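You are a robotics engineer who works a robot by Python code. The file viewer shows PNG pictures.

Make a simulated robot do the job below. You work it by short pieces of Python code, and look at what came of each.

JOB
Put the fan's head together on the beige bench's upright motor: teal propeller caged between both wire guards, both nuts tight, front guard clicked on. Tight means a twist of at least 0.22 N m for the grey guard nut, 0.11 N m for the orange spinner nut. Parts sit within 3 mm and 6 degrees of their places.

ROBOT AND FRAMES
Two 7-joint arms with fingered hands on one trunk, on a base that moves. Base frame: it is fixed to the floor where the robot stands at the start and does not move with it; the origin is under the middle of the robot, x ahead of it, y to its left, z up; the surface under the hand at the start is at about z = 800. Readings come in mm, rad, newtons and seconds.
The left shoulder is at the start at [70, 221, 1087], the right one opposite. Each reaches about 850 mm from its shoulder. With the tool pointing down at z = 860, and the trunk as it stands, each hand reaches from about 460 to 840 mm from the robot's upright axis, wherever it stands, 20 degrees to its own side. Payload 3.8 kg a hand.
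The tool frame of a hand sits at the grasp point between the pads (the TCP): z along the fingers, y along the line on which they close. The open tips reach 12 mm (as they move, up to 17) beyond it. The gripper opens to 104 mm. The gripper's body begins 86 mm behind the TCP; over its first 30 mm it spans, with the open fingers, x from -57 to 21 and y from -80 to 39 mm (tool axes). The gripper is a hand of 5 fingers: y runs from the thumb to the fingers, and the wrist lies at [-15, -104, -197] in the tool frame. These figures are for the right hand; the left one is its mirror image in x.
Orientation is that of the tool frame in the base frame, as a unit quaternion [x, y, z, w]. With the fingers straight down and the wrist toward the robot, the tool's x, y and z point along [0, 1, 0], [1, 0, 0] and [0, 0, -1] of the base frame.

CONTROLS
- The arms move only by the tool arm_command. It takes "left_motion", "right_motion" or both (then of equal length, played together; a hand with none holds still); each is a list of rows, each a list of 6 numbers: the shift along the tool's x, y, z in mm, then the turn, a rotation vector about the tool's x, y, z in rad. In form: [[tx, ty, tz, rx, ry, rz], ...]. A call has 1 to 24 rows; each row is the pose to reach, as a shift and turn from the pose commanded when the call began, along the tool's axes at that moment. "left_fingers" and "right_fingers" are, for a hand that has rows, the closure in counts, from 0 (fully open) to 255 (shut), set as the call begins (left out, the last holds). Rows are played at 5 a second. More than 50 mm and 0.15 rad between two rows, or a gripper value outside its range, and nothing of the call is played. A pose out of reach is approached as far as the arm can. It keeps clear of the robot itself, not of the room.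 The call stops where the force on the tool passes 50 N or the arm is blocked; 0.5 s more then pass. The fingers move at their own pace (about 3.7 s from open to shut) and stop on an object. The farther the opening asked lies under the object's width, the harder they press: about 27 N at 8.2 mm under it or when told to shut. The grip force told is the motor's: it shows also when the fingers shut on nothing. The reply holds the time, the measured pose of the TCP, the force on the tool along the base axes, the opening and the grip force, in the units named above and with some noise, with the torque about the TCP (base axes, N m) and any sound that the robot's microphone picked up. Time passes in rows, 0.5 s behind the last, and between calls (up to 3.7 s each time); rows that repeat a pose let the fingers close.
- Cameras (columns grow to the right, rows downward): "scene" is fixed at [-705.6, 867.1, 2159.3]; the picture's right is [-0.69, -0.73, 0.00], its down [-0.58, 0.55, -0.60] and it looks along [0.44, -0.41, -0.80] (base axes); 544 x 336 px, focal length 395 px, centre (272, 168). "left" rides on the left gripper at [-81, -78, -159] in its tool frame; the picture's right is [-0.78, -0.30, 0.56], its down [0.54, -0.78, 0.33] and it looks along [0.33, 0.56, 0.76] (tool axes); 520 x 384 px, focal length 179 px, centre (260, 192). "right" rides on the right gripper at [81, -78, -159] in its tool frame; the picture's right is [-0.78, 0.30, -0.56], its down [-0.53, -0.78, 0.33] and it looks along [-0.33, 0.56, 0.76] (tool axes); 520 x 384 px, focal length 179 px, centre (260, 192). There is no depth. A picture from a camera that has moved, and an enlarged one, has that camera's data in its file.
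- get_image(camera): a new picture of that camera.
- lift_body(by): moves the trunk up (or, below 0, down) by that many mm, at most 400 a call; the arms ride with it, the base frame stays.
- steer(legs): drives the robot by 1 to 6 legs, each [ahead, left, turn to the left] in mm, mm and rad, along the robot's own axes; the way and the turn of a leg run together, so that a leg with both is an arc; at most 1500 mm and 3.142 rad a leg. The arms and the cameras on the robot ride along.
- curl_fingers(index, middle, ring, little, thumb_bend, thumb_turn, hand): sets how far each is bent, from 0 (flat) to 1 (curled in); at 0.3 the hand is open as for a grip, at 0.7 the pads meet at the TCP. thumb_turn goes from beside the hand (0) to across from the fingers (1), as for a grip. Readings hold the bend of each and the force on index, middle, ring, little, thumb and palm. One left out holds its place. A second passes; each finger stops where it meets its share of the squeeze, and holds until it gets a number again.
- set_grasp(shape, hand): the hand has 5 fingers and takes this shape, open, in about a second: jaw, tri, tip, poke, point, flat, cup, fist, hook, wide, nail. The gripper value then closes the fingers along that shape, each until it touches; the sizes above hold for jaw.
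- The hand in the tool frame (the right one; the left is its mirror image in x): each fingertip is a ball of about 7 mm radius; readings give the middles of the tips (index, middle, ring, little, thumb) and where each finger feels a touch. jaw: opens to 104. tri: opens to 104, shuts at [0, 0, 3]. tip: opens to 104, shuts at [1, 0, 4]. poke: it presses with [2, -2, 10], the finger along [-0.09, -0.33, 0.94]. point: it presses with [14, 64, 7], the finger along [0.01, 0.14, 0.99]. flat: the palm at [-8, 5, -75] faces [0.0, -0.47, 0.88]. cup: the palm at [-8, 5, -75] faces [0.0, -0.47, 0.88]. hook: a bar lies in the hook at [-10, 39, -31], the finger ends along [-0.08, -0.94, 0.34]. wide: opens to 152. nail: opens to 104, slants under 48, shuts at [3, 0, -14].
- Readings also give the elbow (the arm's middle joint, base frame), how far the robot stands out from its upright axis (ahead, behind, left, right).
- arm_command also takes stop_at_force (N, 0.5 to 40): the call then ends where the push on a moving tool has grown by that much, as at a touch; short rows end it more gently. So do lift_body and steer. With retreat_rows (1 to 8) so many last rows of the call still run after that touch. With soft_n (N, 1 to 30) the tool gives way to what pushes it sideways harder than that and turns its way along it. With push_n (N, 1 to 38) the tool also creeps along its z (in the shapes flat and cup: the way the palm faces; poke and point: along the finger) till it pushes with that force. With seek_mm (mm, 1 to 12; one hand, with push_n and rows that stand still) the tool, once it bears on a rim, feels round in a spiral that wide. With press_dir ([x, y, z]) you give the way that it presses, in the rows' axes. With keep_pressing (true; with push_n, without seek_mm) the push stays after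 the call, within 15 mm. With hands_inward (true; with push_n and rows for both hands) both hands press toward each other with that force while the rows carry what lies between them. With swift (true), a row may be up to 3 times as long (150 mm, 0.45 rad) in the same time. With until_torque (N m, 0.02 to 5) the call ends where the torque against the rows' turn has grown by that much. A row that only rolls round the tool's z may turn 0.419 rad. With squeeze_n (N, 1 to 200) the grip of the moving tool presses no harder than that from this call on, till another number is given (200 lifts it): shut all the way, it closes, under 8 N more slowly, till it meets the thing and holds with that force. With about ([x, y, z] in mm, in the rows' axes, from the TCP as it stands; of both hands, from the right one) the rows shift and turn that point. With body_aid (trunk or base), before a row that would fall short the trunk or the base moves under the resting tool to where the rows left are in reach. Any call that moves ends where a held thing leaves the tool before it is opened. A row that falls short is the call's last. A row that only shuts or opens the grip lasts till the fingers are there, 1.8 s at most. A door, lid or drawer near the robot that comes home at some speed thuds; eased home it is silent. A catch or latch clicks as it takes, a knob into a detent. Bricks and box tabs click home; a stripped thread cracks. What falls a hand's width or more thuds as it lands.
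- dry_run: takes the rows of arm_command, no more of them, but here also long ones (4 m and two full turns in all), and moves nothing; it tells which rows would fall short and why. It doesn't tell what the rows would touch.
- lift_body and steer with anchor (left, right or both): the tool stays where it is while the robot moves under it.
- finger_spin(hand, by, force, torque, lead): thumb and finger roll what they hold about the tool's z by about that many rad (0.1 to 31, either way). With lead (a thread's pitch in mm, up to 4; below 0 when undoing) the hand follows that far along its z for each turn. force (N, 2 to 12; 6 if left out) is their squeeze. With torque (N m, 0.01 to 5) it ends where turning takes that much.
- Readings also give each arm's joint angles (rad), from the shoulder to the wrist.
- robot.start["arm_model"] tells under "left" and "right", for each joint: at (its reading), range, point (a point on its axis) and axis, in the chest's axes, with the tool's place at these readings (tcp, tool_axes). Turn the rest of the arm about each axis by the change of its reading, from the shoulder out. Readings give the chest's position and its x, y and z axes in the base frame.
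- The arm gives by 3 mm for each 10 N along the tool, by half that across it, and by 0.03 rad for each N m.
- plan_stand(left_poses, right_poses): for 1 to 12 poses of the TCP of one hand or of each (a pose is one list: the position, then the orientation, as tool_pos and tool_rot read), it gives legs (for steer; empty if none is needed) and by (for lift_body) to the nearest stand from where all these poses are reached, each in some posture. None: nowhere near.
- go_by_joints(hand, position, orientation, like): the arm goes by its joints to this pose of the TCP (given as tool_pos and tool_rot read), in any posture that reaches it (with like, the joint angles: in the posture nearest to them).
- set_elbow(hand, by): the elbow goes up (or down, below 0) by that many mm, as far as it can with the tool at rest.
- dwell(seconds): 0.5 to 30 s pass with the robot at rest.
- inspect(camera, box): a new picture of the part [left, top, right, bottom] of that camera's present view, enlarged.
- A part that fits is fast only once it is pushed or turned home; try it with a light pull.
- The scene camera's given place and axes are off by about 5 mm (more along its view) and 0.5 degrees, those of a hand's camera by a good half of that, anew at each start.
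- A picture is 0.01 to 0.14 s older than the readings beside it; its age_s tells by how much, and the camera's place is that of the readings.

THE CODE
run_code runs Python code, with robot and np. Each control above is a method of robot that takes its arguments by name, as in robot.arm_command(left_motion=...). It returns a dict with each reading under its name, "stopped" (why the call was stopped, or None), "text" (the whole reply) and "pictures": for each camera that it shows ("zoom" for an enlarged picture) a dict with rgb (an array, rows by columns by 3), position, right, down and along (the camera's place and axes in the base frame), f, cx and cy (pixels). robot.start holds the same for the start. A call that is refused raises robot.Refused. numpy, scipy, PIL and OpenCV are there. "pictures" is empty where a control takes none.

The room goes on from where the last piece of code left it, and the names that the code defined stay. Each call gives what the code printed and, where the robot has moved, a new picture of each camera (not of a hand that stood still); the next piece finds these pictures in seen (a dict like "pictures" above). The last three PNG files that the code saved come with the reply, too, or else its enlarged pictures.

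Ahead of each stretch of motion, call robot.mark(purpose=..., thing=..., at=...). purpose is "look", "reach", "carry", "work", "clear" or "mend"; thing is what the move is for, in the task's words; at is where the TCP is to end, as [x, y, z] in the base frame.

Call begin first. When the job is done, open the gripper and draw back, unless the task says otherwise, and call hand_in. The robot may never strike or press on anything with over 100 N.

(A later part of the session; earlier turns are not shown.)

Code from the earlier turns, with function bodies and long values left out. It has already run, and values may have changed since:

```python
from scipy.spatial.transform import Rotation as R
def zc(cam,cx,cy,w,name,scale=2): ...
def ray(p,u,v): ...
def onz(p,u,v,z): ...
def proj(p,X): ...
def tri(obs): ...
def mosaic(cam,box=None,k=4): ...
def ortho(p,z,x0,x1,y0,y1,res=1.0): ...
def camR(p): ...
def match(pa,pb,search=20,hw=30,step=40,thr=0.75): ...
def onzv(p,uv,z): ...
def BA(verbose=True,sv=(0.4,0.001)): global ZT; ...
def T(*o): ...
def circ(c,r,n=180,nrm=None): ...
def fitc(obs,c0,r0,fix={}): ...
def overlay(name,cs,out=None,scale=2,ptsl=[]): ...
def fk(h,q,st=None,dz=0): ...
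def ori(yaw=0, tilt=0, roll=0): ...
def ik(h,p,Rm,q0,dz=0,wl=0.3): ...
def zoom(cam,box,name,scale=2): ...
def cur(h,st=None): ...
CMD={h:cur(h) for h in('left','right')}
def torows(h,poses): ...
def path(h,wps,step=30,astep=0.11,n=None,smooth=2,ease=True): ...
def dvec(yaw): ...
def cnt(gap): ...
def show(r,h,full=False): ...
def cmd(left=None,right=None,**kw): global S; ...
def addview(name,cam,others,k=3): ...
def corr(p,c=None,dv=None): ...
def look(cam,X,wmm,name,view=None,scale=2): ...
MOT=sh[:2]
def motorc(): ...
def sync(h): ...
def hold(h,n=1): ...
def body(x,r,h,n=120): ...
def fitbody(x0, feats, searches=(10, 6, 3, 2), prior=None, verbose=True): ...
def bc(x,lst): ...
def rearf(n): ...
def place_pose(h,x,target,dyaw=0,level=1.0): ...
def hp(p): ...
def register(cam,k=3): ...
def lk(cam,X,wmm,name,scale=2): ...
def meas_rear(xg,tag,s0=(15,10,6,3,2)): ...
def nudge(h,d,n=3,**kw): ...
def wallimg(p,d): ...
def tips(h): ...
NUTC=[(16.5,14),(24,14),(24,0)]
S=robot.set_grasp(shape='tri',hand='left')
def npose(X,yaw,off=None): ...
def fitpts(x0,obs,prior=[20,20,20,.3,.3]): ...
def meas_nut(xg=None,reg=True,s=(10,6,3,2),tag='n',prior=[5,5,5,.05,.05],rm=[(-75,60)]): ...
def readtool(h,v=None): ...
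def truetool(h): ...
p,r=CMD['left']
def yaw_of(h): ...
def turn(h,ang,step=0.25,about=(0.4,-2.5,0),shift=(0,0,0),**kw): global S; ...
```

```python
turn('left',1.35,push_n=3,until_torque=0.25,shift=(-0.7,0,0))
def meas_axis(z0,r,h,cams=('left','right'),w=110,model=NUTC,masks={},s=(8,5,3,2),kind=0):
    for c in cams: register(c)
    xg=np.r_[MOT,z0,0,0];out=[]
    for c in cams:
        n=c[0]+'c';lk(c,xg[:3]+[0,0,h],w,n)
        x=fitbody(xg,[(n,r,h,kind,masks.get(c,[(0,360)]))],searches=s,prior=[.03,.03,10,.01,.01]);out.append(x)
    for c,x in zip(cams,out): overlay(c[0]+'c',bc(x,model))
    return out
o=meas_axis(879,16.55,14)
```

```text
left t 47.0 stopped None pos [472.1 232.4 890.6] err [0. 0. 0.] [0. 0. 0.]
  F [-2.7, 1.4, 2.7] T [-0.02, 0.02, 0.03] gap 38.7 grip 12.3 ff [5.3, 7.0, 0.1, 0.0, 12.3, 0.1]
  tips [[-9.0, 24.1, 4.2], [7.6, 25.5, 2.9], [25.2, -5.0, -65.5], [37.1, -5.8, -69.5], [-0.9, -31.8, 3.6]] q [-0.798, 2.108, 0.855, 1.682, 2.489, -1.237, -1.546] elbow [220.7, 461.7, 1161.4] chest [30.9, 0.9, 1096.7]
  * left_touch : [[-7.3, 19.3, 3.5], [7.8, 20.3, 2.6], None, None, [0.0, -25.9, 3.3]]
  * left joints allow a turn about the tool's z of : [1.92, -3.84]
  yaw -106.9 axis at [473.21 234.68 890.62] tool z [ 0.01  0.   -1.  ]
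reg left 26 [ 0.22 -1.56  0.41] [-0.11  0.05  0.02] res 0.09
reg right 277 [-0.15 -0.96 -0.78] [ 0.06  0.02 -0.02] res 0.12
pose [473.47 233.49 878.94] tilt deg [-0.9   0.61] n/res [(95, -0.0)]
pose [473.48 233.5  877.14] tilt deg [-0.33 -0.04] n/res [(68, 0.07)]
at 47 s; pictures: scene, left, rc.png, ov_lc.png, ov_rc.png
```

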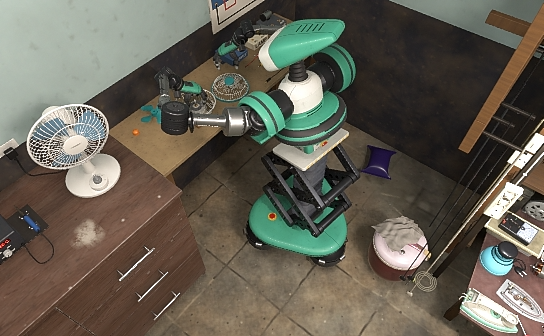

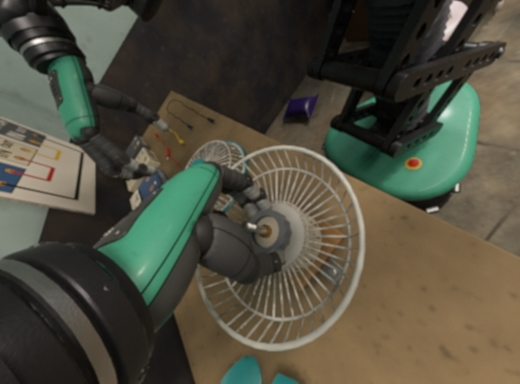

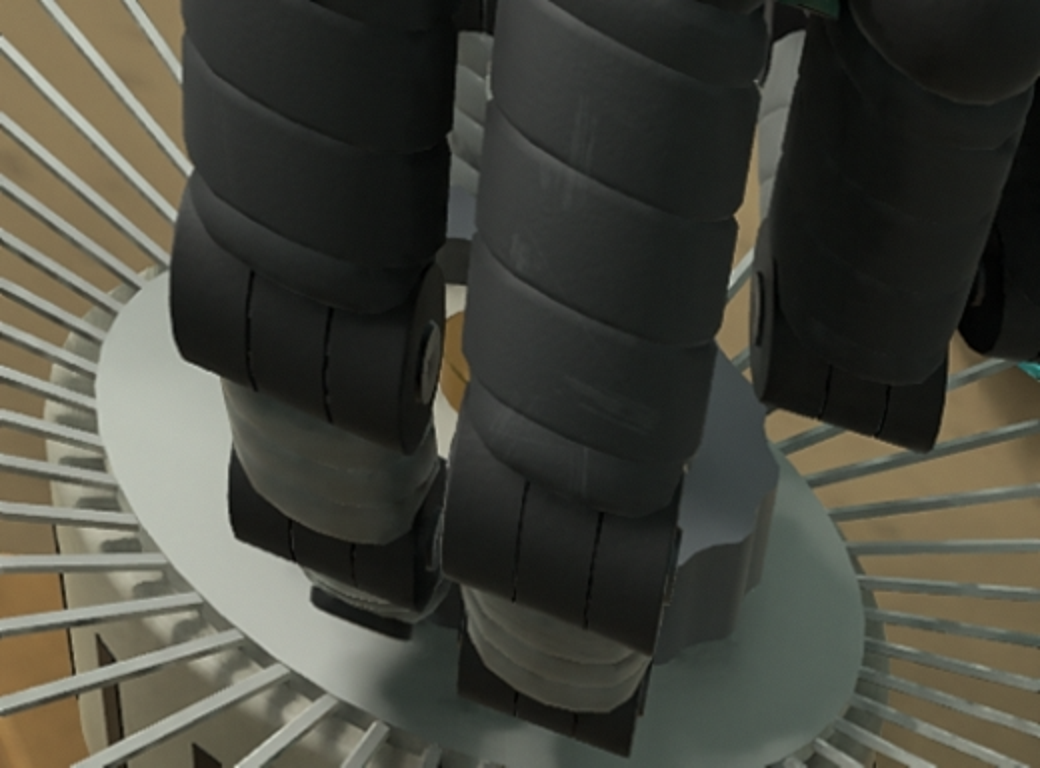

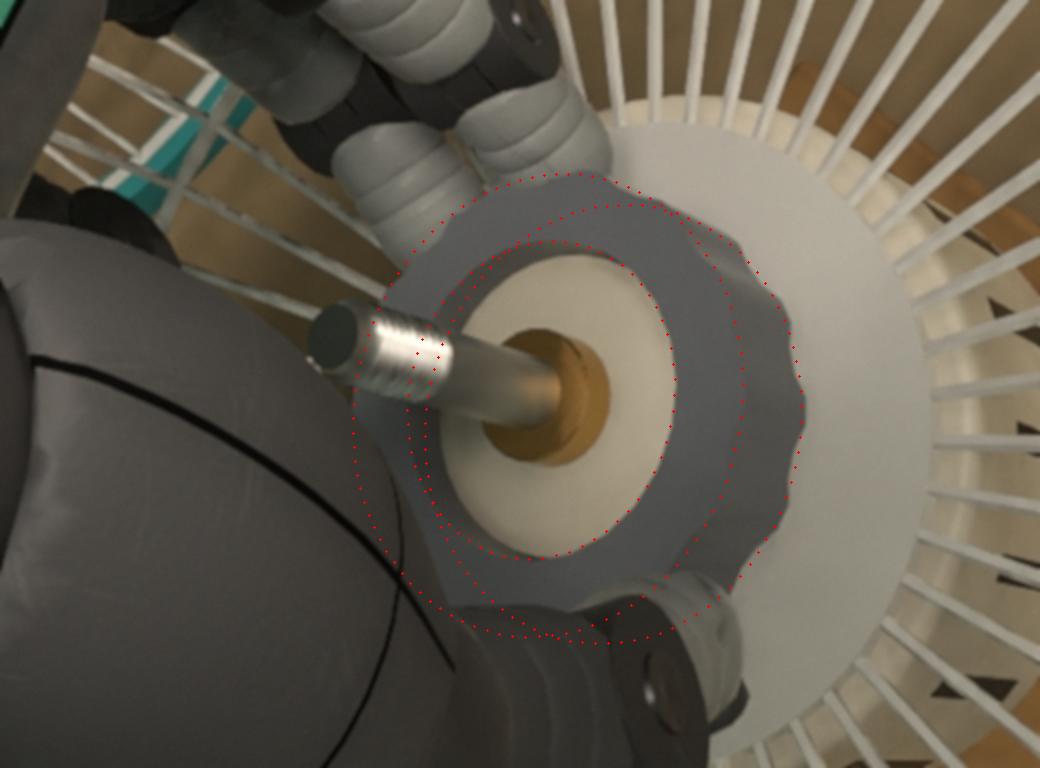

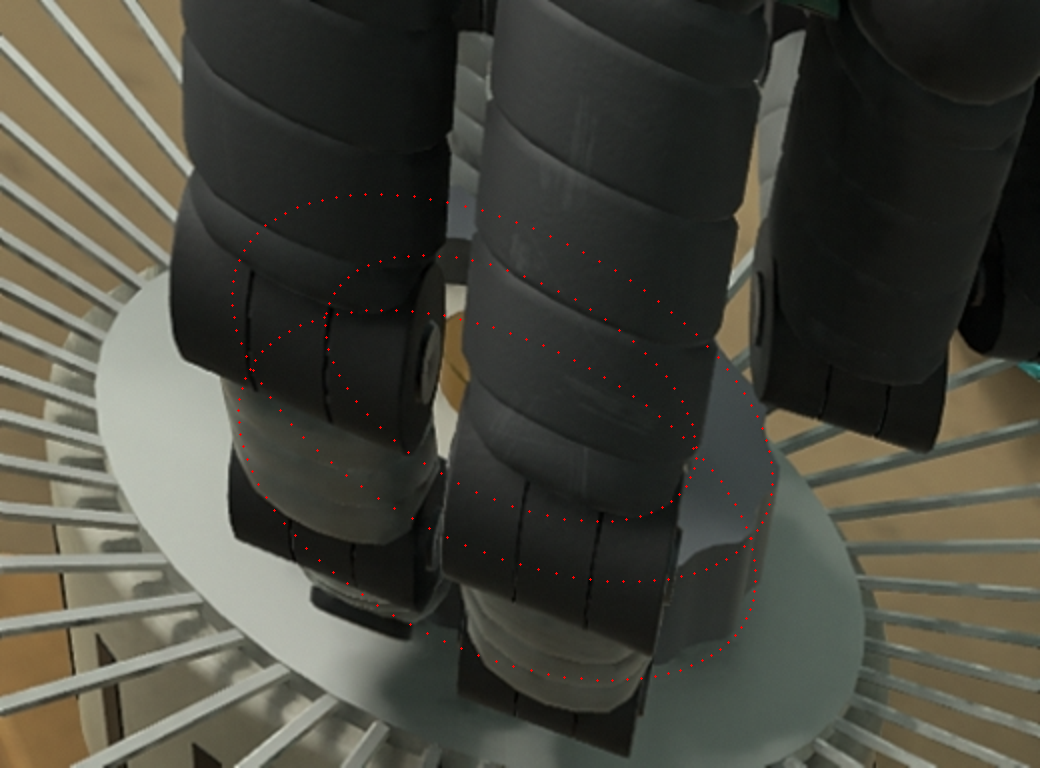

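```python
def stroke(h,ang,fingers,about,step,shift=(0,0,0),tiltfix=False,**kw):
    global S
    n=max(1,int(np.ceil(abs(ang)/step)));p0,r0=cur(h);sh=r0.T@np.array(shift,float)
    rows=[[0.]*6]
    for i in range(n):
        f=(i+1)/n;rv=np.array([0,0,ang*f])
        if tiltfix:
            c=np.cross(r0[:,2],[0,0,-1.]);rv=(R.from_rotvec(r0.T@c*f)*R.from_rotvec(rv)).as_rotvec()
        rows.append([float(v) for v in np.r_[sh*f,rv]])
    S=robot.arm_command(**{h+'_motion':rows,h+'_fingers':fingers},about=[float(v) for v in about],**kw);sync(h);show(S,h)
    p,r=cur(h);print('  yaw',round(yaw_of(h),1),'axis at',p+r@np.array(about),'tool z',(r[:2,2]*57.3).round(2))
    return S
AB=(0.4,-2.5,0)
def axis_now(h,ab): 
    p,r=cur(h);return p+r@np.array(ab)
A60=np.array([476.3,234.9])
for k in range(2):
    a=axis_now('left',AB)
    stroke('left',-np.radians(60-yaw_of('left')),cnt(60),AB,0.33,shift=np.r_[A60-a[:2],0.5])
    r_=stroke('left',np.radians(168),255,AB,0.25,shift=(-2.5,-0.5,0),push_n=3,until_torque=0.25,squeeze_n=14)
    if r_['stopped']: break
o=meas_axis(876,16.55,14,cams=('left',))
```

```text
left t 50.7 stopped None pos [478.2 237.1 891.5] err [0. 0. 0.] [0. 0. 0.]
  F [-0.1, -0.3, -1.0] T [0.0, 0.01, -0.02] gap 59.8 grip 0.2 ff [0.1, 0.0, 0.0, 0.0, 0.1, 0.0]
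  tips [[-9.0, 35.8, 3.4], [8.0, 36.2, 2.7], [24.8, -6.8, -55.8], [37.2, -8.2, -61.9], [0.0, -39.3, 3.9]] q [-0.649, 2.367, 0.801, 2.15, 1.347, -1.536, 2.283] elbow [253.3, 410.5, 1217.1] chest [30.9, 0.8, 1097.0]
  * left joints allow a turn about the tool's z of : [4.887, -1.047]
  yaw 59.6 axis at [476.59 235.15 891.48] tool z [0.34 0.38]
left t 55.4 stopped None pos [470.5 231.  889.1] err [0. 0. 0.] [0. 0. 0.]
  F [-7.4, -0.4, 2.3] T [-0.08, 0.02, 0.09] gap 36.8 grip 14.2 ff [8.1, 8.1, 0.1, 0.0, 13.3, 0.0]
  tips [[-10.3, 21.0, 3.7], [8.5, 22.5, 3.4], [25.9, -4.4, -65.6], [36.4, -6.4, -71.2], [-1.2, -33.5, 3.1]] q [-0.826, 2.114, 0.873, 1.667, 2.496, -1.257, -1.569] elbow [225.9, 457.8, 1158.7] chest [28.6, -1.3, 1094.6]
  * left_touch : [[-7.0, 17.9, 3.9], [6.7, 19.3, 4.2], None, None, [0.0, -28.1, 3.6]]
  * left joints allow a turn about the tool's z of : [1.92, -3.84]
  yaw -108.3 axis at [471.66 233.25 889.08] tool z [-0.17 -0.32]
left t 60.2 stopped None pos [482.5 238.  889.1] err [0. 0. 0.] [0. 0. 0.]
  F [-0.1, -1.2, -0.8] T [0.01, -0.01, 0.01] gap 61.8 grip 0.2 ff [0.1, 0.1, 0.0, 0.0, 0.1, 0.0]
  tips [[-9.2, 37.0, 5.4], [9.4, 36.7, 4.4], [24.5, -6.5, -54.9], [35.4, -8.5, -62.2], [0.3, -38.4, 3.3]] q [-0.649, 2.377, 0.787, 2.138, 1.351, -1.524, 2.29] elbow [254.5, 407.2, 1219.3] chest [30.3, 0.2, 1095.9]
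  * left joints allow a turn about the tool's z of : [4.887, -1.047]
  yaw 60.0 axis at [480.9  236.04 889.08] tool z [0.45 0.35]
left t 65.1 stopped None pos [469.5 230.5 885.5] err [0. 0. 0.] [0. 0. 0.]
  F [-11.4, -3.6, 2.2] T [-0.16, 0.06, 0.08] gap 34.2 grip 13.7 ff [9.0, 10.8, 0.0, 0.0, 12.4, 0.0]
  tips [[-9.3, 18.9, 4.4], [7.9, 21.6, 4.0], [26.5, -5.0, -65.5], [36.7, -5.9, -69.2], [-1.1, -33.8, 2.3]] q [-0.829, 2.117, 0.867, 1.67, 2.492, -1.246, -1.562] elbow [229.2, 459.4, 1160.3] chest [29.5, -0.3, 1097.1]
  * left_touch : [[-7.4, 16.1, 3.6], [8.4, 18.2, 3.1], None, None, [-1.2, -28.5, 3.0]]
  * left joints allow a turn about the tool's z of : [1.92, -3.84]
  yaw -107.8 axis at [470.65 232.76 885.5 ] tool z [ 0. -0.]
reg left 29 [ 0.59 -1.81 -0.19] [-0.06  0.02  0.25] res 0.18
pose [473.5  233.48 872.99] tilt deg [ 2.81 -4.53] n/res [(90, 0.26)]
at 65 s; pictures: scene, left, lc.png, ov_lc.png
```

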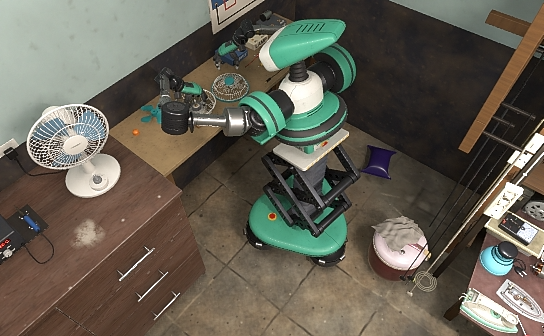

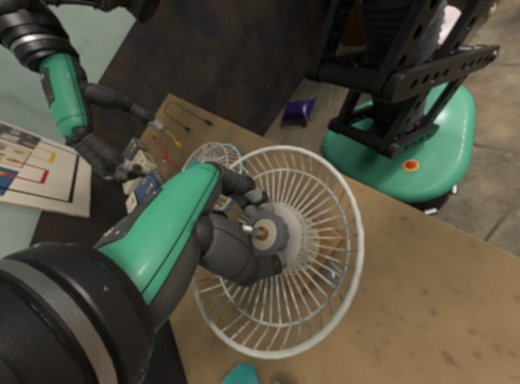

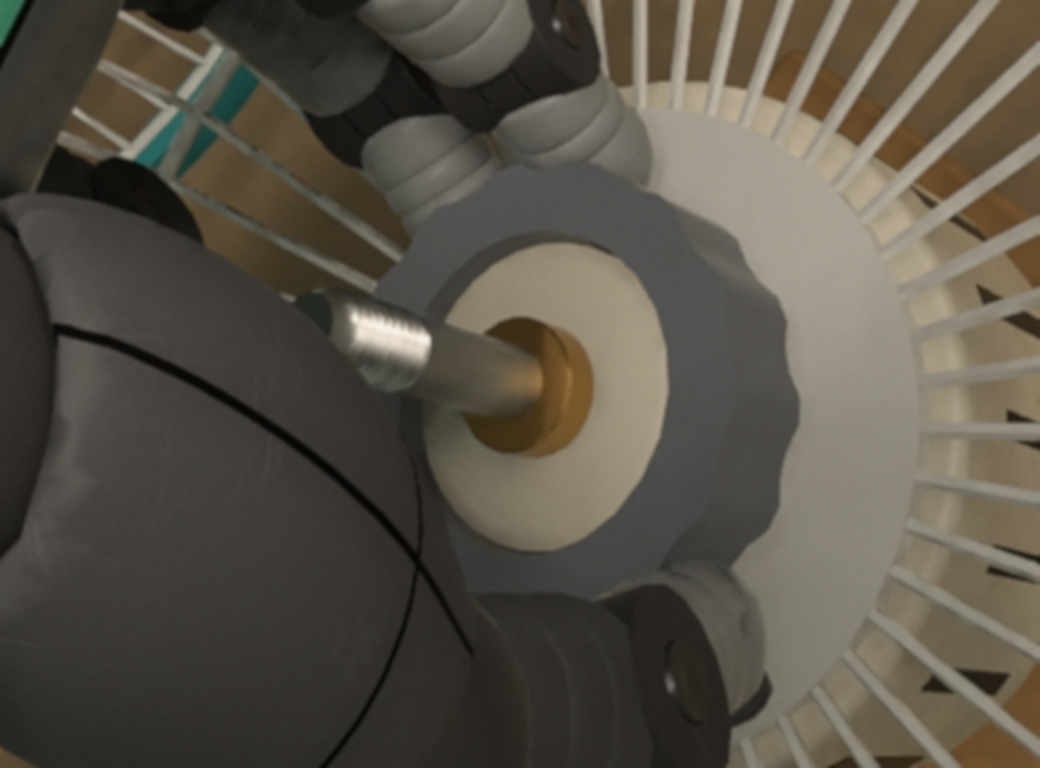

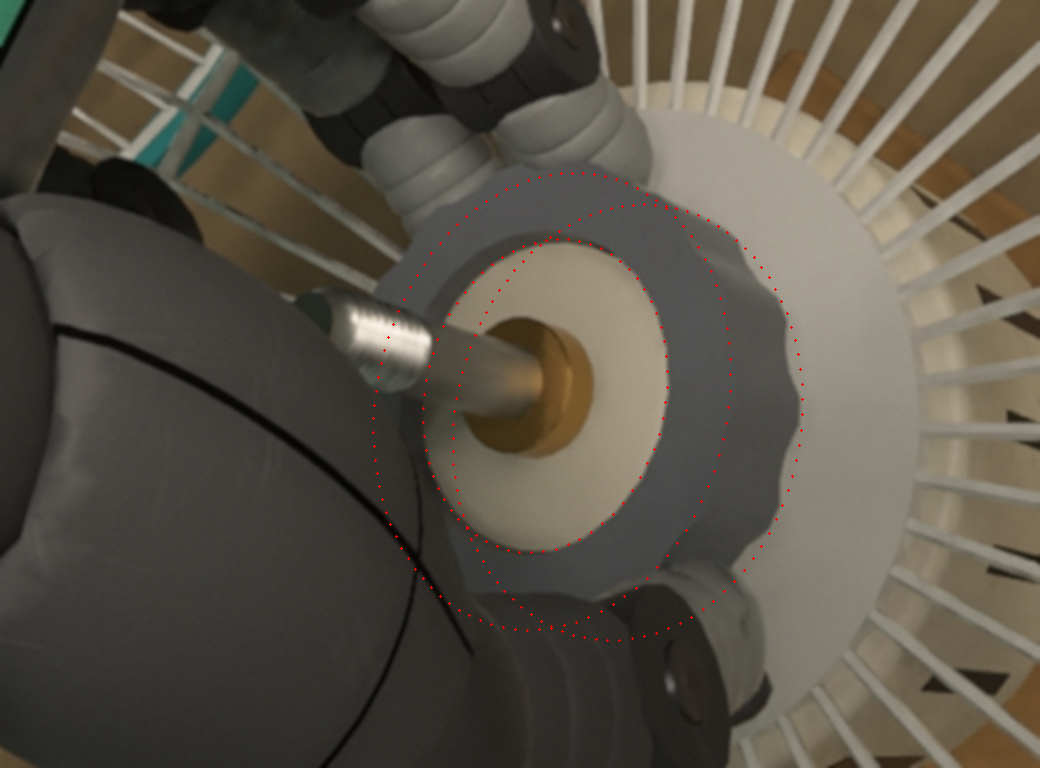

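```python
stroke('left',-np.radians(60-yaw_of('left')),cnt(62),AB,0.33,shift=(-2.4,-0.8,2.0))
register('left');register('right')
p,r=truetool('left');print('true',p,'axis in tool',r.T@(np.r_[MOT,p[2]-4]-p))
lk('left',np.r_[MOT,890],110,'lc');lk('right',np.r_[MOT,890],110,'rc')
for n in('lc','rc'): overlay(n,bc(np.r_[MOT,876,0,0],NUTC))
```

```text
left t 69.7 stopped None pos [476.  235.3 885.6] err [0. 0. 0.] [0. 0. 0.]
  F [1.1, -1.1, -0.2] T [0.04, -0.01, -0.02] gap 62.9 grip 0.0 ff [0.1, 0.0, 0.0, 0.0, 0.0, 0.0]
  tips [[-8.7, 38.2, 4.2], [9.3, 38.5, 4.8], [25.1, -7.0, -55.8], [37.2, -8.9, -62.2], [0.4, -39.2, 2.8]] q [-0.648, 2.374, 0.791, 2.161, 1.347, -1.529, 2.306] elbow [253.9, 408.7, 1219.8] chest [31.6, -0.8, 1094.9]
  * left joints allow a turn about the tool's z of : [4.887, -1.047]
  yaw 60.0 axis at [474.4  233.34 885.57] tool z [0.56 0.32]
reg left 185 [-0.61 -0.82 -0.92] [-0.07  0.01  0.05] res 0.15
reg right 320 [ 0.02  0.75 -1.6 ] [0.05 0.05 0.02] res 0.12
true [474.48 234.98 887.41] axis in tool [ 0.12 -1.83  3.98]
at 70 s; pictures: scene, left, rc.png, ov_lc.png, ov_rc.png
```

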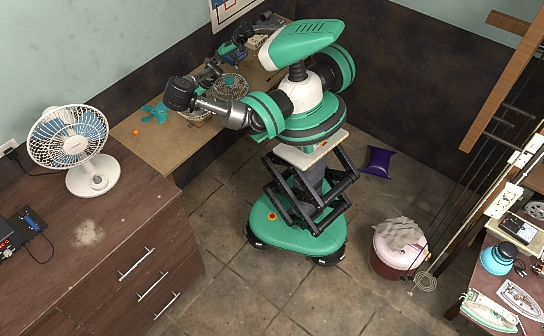

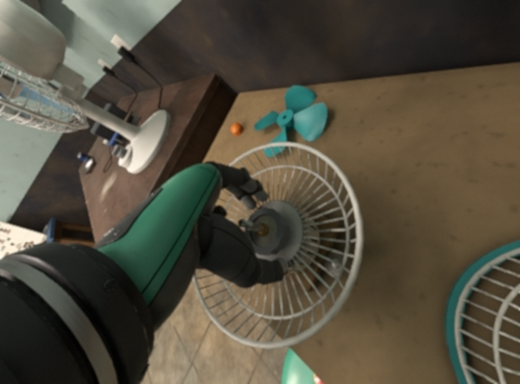

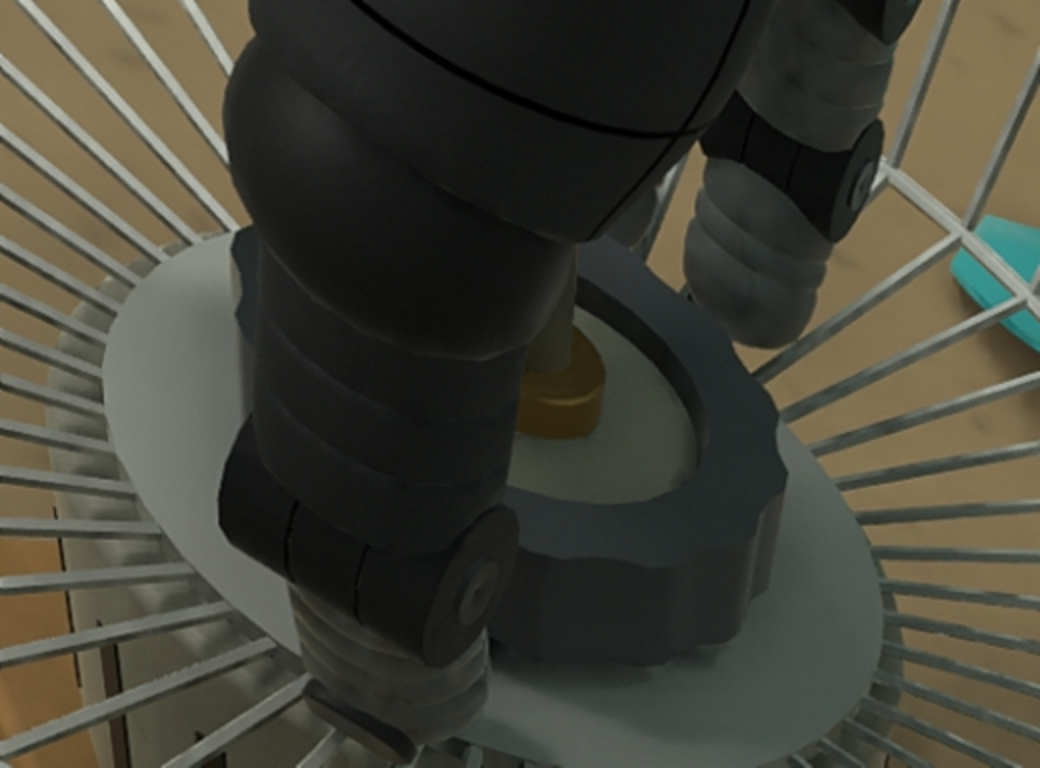

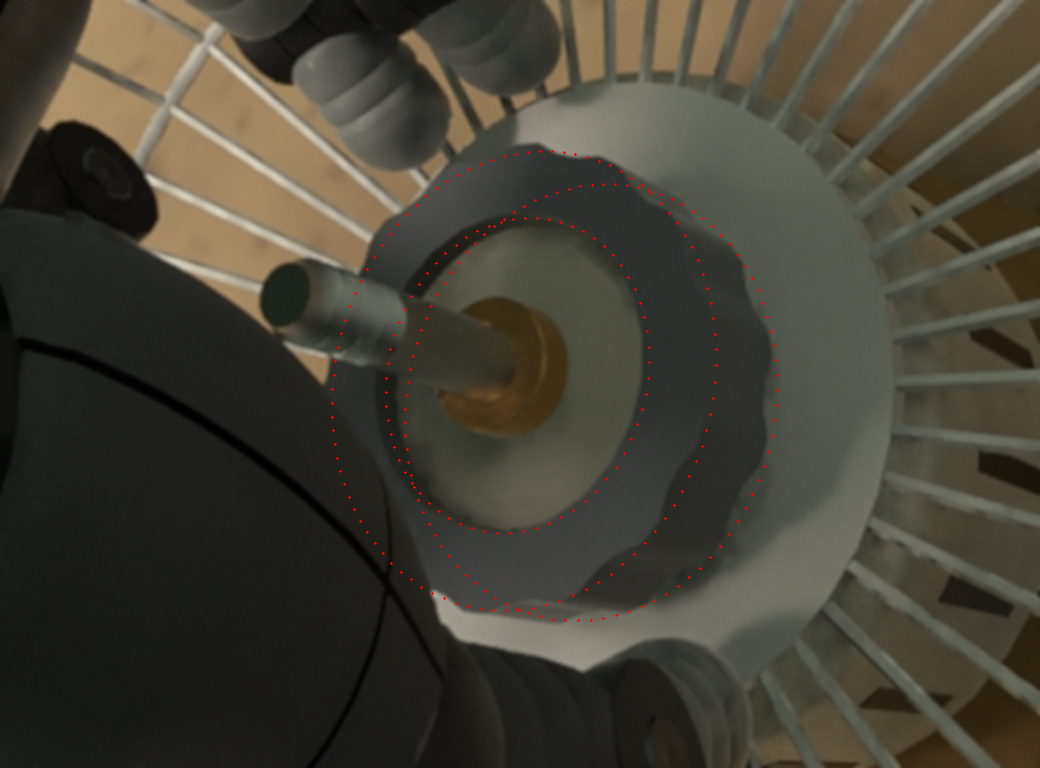

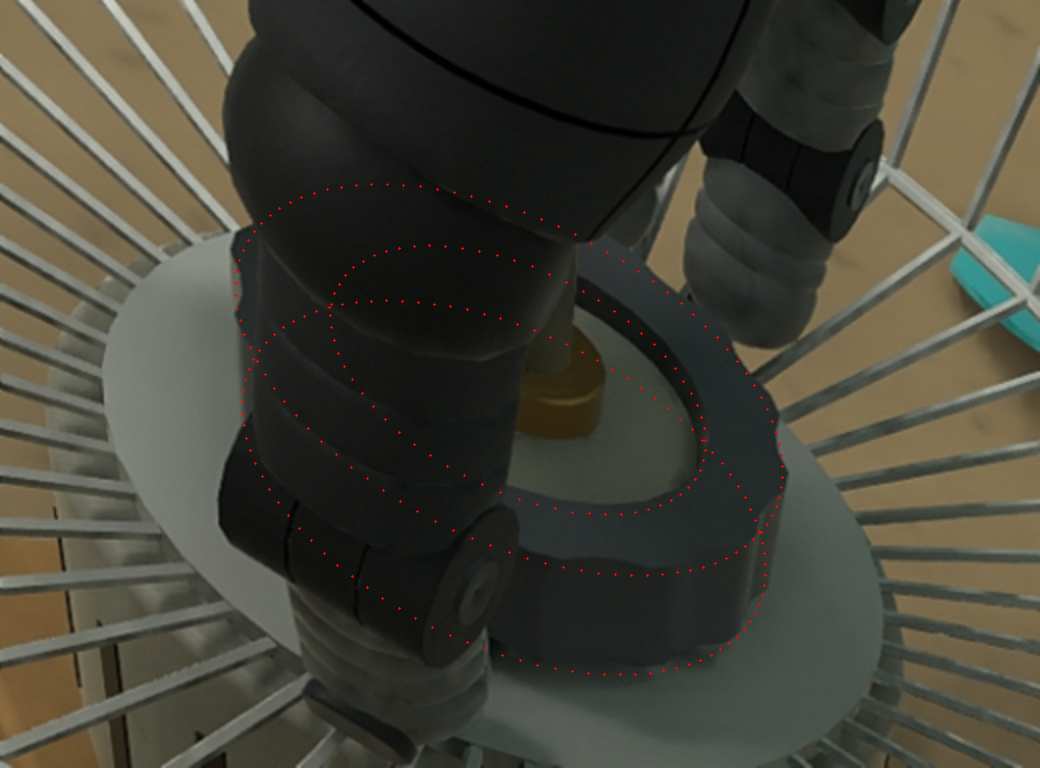

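```python
print(fitbody(np.r_[MOT,877.2,0,0],[('rc',16.55,14,0,[(-90,-20)]),('rc',16.55,14,1,[(-10,50)])],searches=(3,2),prior=[.03,.03,10,.003,.003]))
AB=(0.2,-2.0,0)
r_=stroke('left',np.radians(168),255,AB,0.22,shift=(-0.8,0,-0.7),until_torque=0.25,squeeze_n=16)
if not r_['stopped']:
    stroke('left',-np.radians(60-yaw_of('left')),cnt(62),AB,0.33,shift=(0.8,0,0.3))
def chk_nut(z):
    register('left');register('right')
    p,r=truetool('left');ab=r.T@(np.r_[MOT,p[2]-4]-p);print('true',p,'axis in tool',ab)
    lk('left',np.r_[MOT,890],110,'lc');lk('right',np.r_[MOT,890],110,'rc')
    x=fitbody(np.r_[MOT,z,0,0],[('rc',16.55,14,0,[(-90,-20)])],searches=(6,3,2),prior=[.03,.03,10,.003,.003])
    for n in('lc','rc'): overlay(n,bc(x,NUTC))
    return ab
ab=chk_nut(876)
```

```text
pose [473.47 233.5  877.48] tilt deg [-0.17 -0.04] n/res [(22, -0.03), (20, -0.0)]
[473.47 233.5  877.48  -0.    -0.  ]
left t 74.4 stopped None pos [473.2 233.3 884.6] err [0. 0. 0.] [0. 0. 0.]
  F [-2.3, 1.5, -1.2] T [-0.01, 0.02, 0.03] gap 37.9 grip 16.2 ff [7.7, 8.4, 0.0, 0.0, 15.3, 0.1]
  tips [[-9.2, 24.5, 3.8], [8.1, 25.4, 3.9], [24.3, -3.9, -65.9], [36.4, -5.8, -71.3], [-0.7, -30.1, 2.9]] q [-0.841, 2.11, 0.88, 1.667, 2.482, -1.246, -1.576] elbow [225.4, 462.4, 1157.2] chest [30.6, 0.7, 1096.6]
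  * left_touch : [[-7.8, 20.3, 4.3], [7.6, 20.8, 4.0], None, None, [1.3, -25.2, 3.2]]
  * left joints allow a turn about the tool's z of : [1.92, -3.84]
  yaw -108.3 axis at [474.02 235.14 884.6 ] tool z [ 0.66 -0.22]
left t 77.9 stopped None pos [477.7 236.4 885.6] err [0. 0. 0.] [0. 0. 0.]
  F [0.7, 0.3, 1.0] T [0.03, -0.01, 0.0] gap 62.1 grip 0.1 ff [0.0, 0.9, 0.0, 0.0, 0.0, 0.0]
  tips [[-8.9, 38.7, 3.7], [8.5, 37.9, 3.8], [23.9, -6.4, -55.1], [36.1, -7.6, -62.0], [0.3, -39.2, 3.2]] q [-0.665, 2.367, 0.801, 2.157, 1.339, -1.541, 2.306] elbow [255.1, 408.8, 1214.6] chest [32.2, -0.5, 1097.0]
  * left_touch : [None, [12.9, 38.4, 11.2], None, None, None]
  * left joints allow a turn about the tool's z of : [4.887, -1.047]
  yaw 60.2 axis at [476.53 234.76 885.58] tool z [0.34 0.38]
reg left 162 [-0.77 -0.77  0.07] [ 0.04 -0.04 -0.09] res 0.14
reg right 329 [-0.08  0.62 -1.19] [0.07 0.02 0.02] res 0.12
true [474.47 235.57 887.25] axis in tool [-0.18 -2.33  3.98]
pose [473.48 233.5  876.36] tilt deg [-0.14  0.01] n/res [(21, -0.01)]
at 78 s; pictures: scene, rc.png, ov_lc.png, ov_rc.png
```

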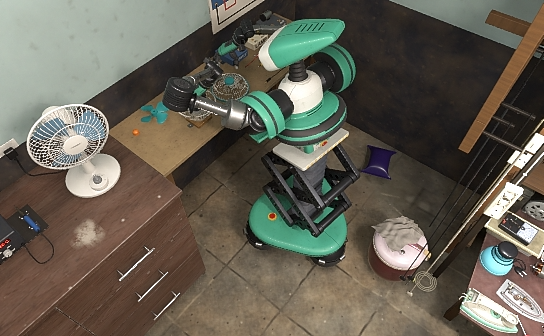

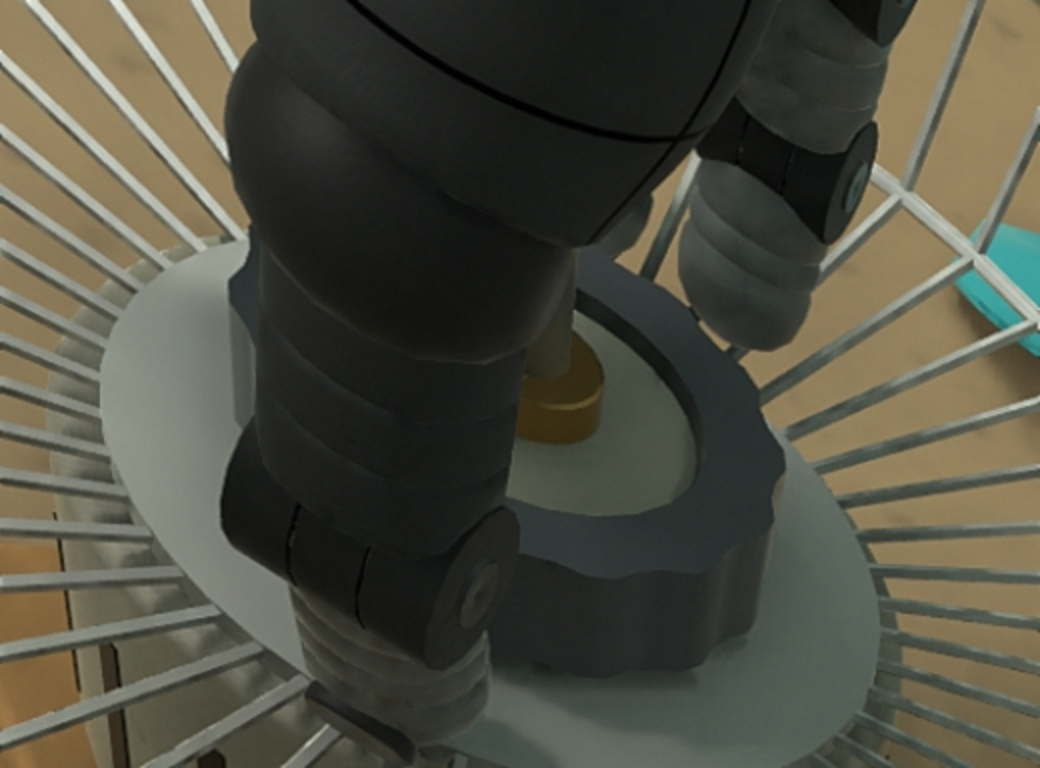

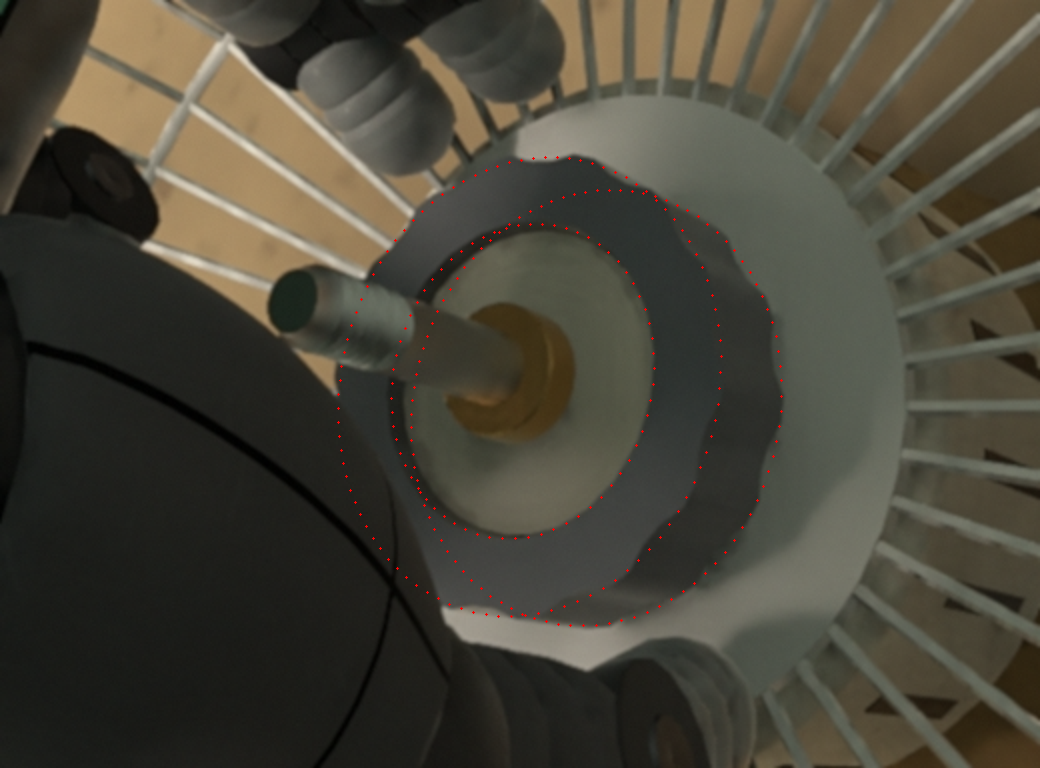

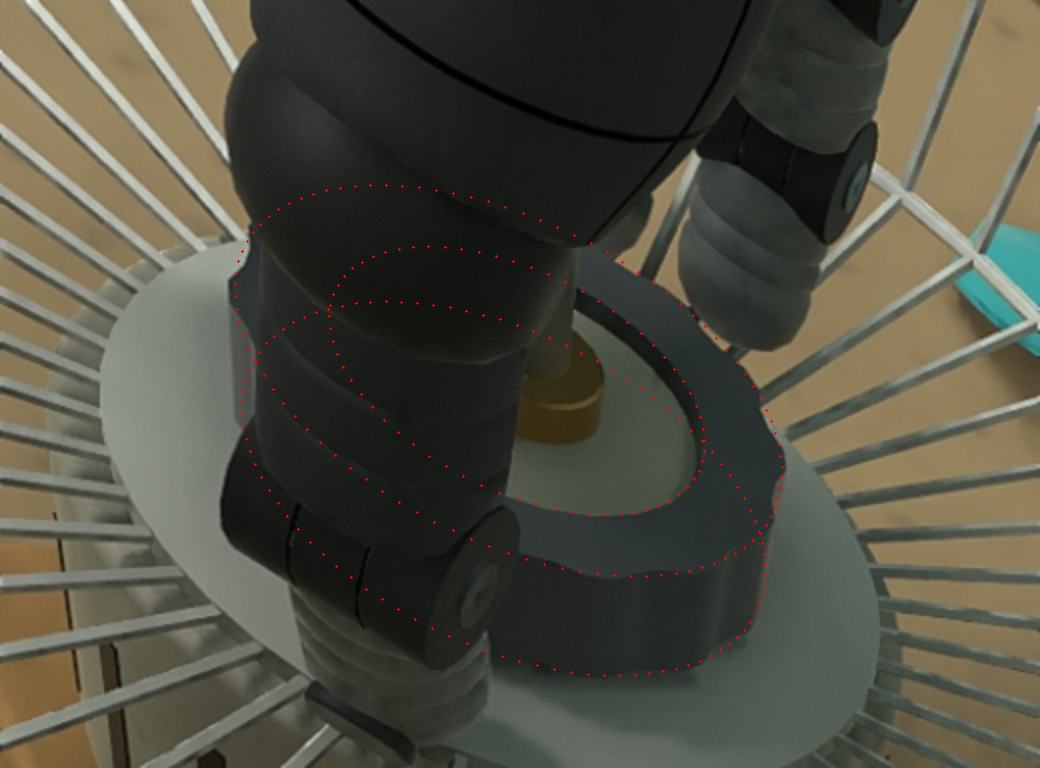

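```python
AB=(0.0,-2.3,0)
r_=stroke('left',np.radians(168),255,AB,0.2,shift=(-0.8,0,0),until_torque=0.25,squeeze_n=16)
if not r_['stopped']:
    stroke('left',-np.radians(60-yaw_of('left')),cnt(60),AB,0.33,shift=(0.8,0,1.3))
ab=chk_nut(875.2)
```

```text
left t 82.6 stopped None pos [472.9 232.6 885.1] err [0. 0. 0.] [0. 0. 0.]
  F [0.1, 3.9, 0.5] T [0.03, 0.02, 0.07] gap 37.4 grip 15.4 ff [8.2, 6.4, 0.0, 0.0, 18.5, 0.0]
  tips [[-8.5, 24.5, 3.9], [7.8, 23.8, 3.7], [25.1, -5.2, -65.0], [37.1, -5.9, -69.3], [-0.7, -30.8, 4.0]] q [-0.829, 2.114, 0.876, 1.667, 2.489, -1.248, -1.567] elbow [226.7, 459.7, 1159.6] chest [31.8, 1.4, 1094.5]
  * left_touch : [[-8.4, 21.1, 4.8], [5.6, 20.5, 4.4], None, None, [-2.8, -26.6, 4.1]]
  * left joints allow a turn about the tool's z of : [1.92, -3.84]
  yaw -107.8 axis at [473.6  234.79 885.09] tool z [ 0.3  -0.28]
left t 86.2 stopped None pos [477.  235.2 887.9] err [0. 0. 0.] [0. 0. 0.]
  F [0.1, 0.1, 0.8] T [0.02, 0.03, -0.02] gap 60.6 grip 0.1 ff [0.0, 0.0, 0.1, 0.0, 0.0, 0.1]
  tips [[-8.2, 36.9, 3.2], [8.9, 37.1, 3.8], [24.7, -7.0, -55.2], [36.0, -8.3, -61.3], [0.7, -37.7, 2.9]] q [-0.632, 2.386, 0.77, 2.155, 1.363, -1.515, 2.306] elbow [253.6, 405.8, 1220.3] chest [30.7, 0.4, 1097.5]
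  * left joints allow a turn about the tool's z of : [4.887, -1.047]
  yaw 60.1 axis at [475.85 233.21 887.88] tool z [0.31 0.27]
reg left 143 [-1.62 -0.91  0.43] [ 0.   -0.02 -0.03] res 0.14
reg right 325 [-0.81  1.2  -1.17] [ 0.02 -0.    0.02] res 0.13
true [473.55 236.16 887.66] axis in tool [-1.27 -2.37  3.98]
pose [473.48 233.5  875.47] tilt deg [-0.1  0. ] n/res [(19, 0.02)]
at 86 s; pictures: scene, rc.png, ov_lc.png, ov_rc.png
```

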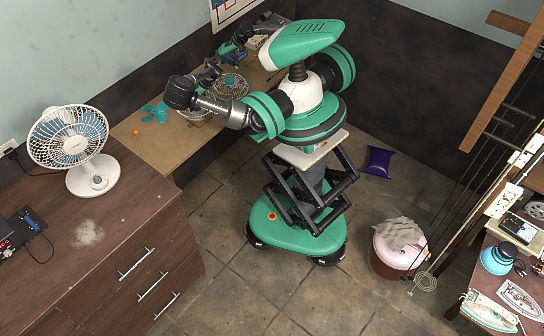

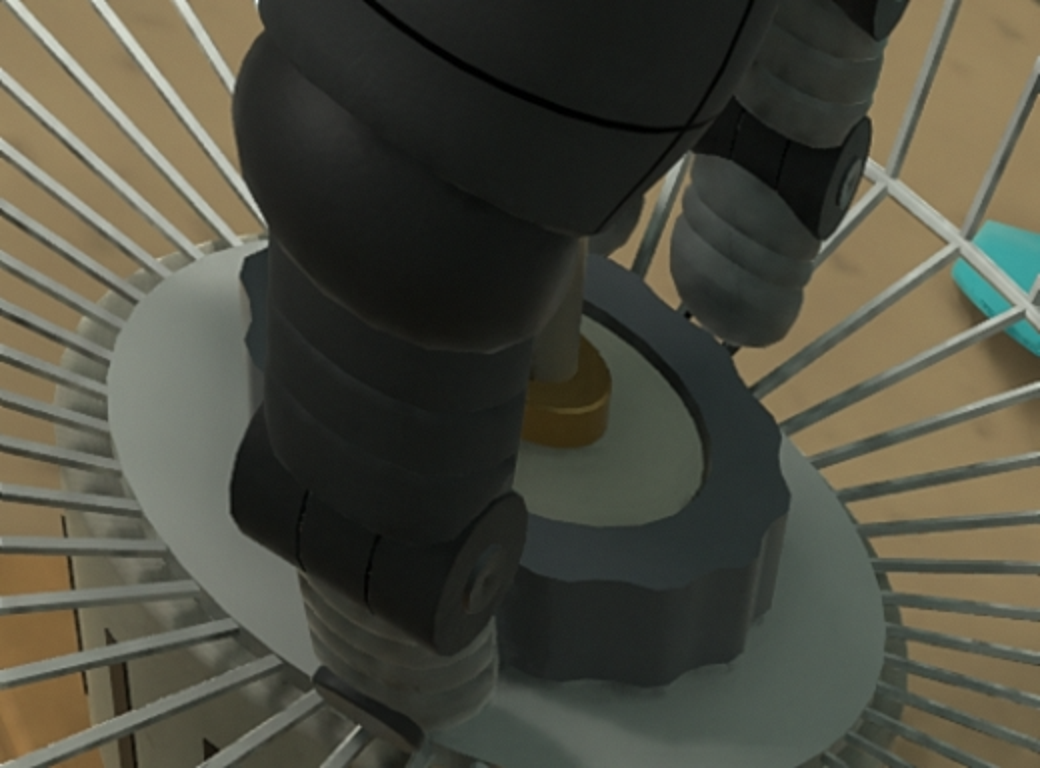

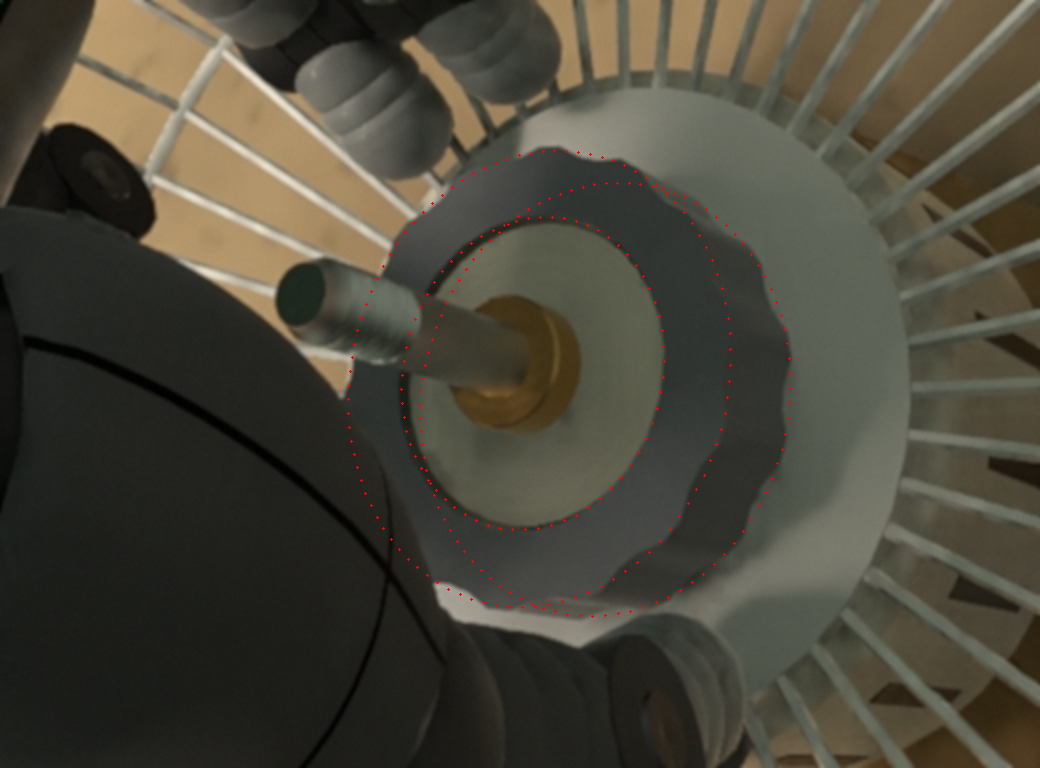

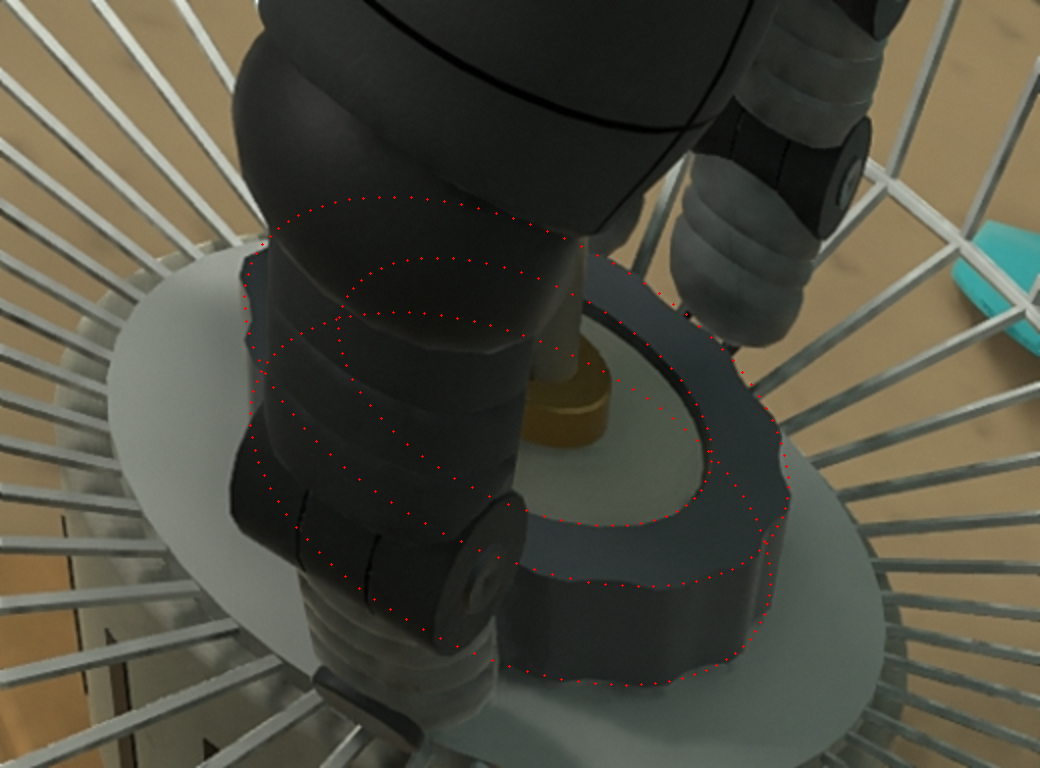

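```python
AB=(-0.8,-2.3,0)
r_=stroke('left',np.radians(168),255,AB,0.16,shift=(-0.3,0,-0.3),until_torque=0.22,squeeze_n=18)
if not r_['stopped']:
    stroke('left',-np.radians(45-yaw_of('left')),cnt(60),AB,0.33,shift=(0.8,-0.4,0.3))
    register('left');p,r=truetool('left');ab=r.T@(np.r_[MOT,p[2]-4]-p);print('true',p,'axis in tool',ab)
    AB=(ab[0],ab[1],0)
    r_=stroke('left',np.radians(130),255,AB,0.10,shift=(-0.3,0,-0.2),until_torque=0.2,squeeze_n=22)
ab=chk_nut(874.4)
```

```text
left t 91.6 stopped None pos [474.7 232.3 885.5] err [0. 0. 0.] [0. 0. 0.]
  F [-7.5, 1.2, 0.0] T [-0.08, 0.08, 0.04] gap 36.5 grip 18.3 ff [9.8, 9.5, 0.0, 0.1, 18.4, 0.1]
  tips [[-8.9, 23.1, 3.6], [8.0, 24.7, 3.6], [25.4, -5.4, -66.0], [37.5, -6.0, -70.3], [-2.1, -30.5, 3.6]] q [-0.834, 2.115, 0.878, 1.667, 2.485, -1.243, -1.562] elbow [229.0, 458.7, 1160.1] chest [30.3, 0.3, 1097.7]
  * left_touch : [[-7.4, 18.6, 3.7], [8.1, 19.2, 4.0], None, None, [-1.2, -25.6, 3.1]]
  * left joints allow a turn about the tool's z of : [1.92, -3.84]
  yaw -107.6 axis at [474.63 234.73 885.5 ] tool z [0.47 0.04]
left t 95.5 stopped None pos [478.6 234.4 887.2] err [0. 0. 0.] [0. 0. 0.]
  F [0.1, -0.3, -0.2] T [-0.01, -0.02, 0.01] gap 61.1 grip 0.1 ff [0.1, 0.0, 0.0, 0.0, 0.0, 0.0]
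  tips [[-7.7, 36.9, 3.5], [8.3, 37.2, 3.4], [24.4, -6.9, -54.8], [37.2, -9.0, -61.9], [0.1, -39.9, 3.4]] q [-0.545, 2.33, 0.679, 2.234, 1.25, -1.361, 2.108] elbow [234.3, 417.5, 1230.2] chest [31.2, -0.2, 1097.1]
  * left joints allow a turn about the tool's z of : [4.538, -1.222]
  yaw 45.0 axis at [477.54 232.21 887.18] tool z [0.34 0.23]
reg left 185 [-2.65  1.03  0.7 ] [-0.1  -0.14 -0.32] res 0.15
true [475.42 234.68 887.51] axis in tool [ 0.52 -2.23  3.99]
left t 101.5 stopped stopped in row 21 (left hand): the torque grew by the amount asked; the commanded pose is now the measured one pos [474.8 230.1 885.5] err [0. 0. 0.] [0. 0. 0.]
  F [-3.2, -1.5, 0.1] T [0.04, -0.01, 0.21] gap 34.3 grip 21.6 ff [10.3, 11.0, 0.0, 0.0, 22.7, 0.0]
  tips [[-8.8, 21.9, 4.2], [9.2, 23.7, 3.9], [24.1, -4.9, -66.5], [37.1, -5.8, -70.6], [-1.9, -30.7, 2.8]] q [-0.517, 1.888, 0.613, 2.016, 2.093, -0.778, -0.637] elbow [159.8, 493.2, 1153.8] chest [30.8, 0.1, 1096.2]
  * left_touch : [[-7.2, 17.2, 4.1], [7.7, 19.2, 4.1], None, None, [-0.9, -25.9, 3.3]]
  * left joints allow a turn about the tool's z of : [2.793, -3.142]
  * stopped in row 21 (left hand) : the torque grew by the amount asked; the commanded pose is now the measured one
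  yaw -61.4 axis at [474.18 232.31 885.5 ] tool z [0.64 0.28]
reg left 153 [-0.24 -0.93  0.84] [-0.1  -0.11 -0.04] res 0.2
reg right 298 [-1.99  0.67 -0.92] [-0.03 -0.03  0.04] res 0.14
true [474.85 230.85 887.04] axis in tool [ 0.02 -2.98  4.  ]
pose [473.49 233.5  874.79] tilt deg [ 0.   -0.01] n/res [(15, 0.03)]
at 101 s; pictures: scene, left, rc.png, ov_lc.png, ov_rc.png
```

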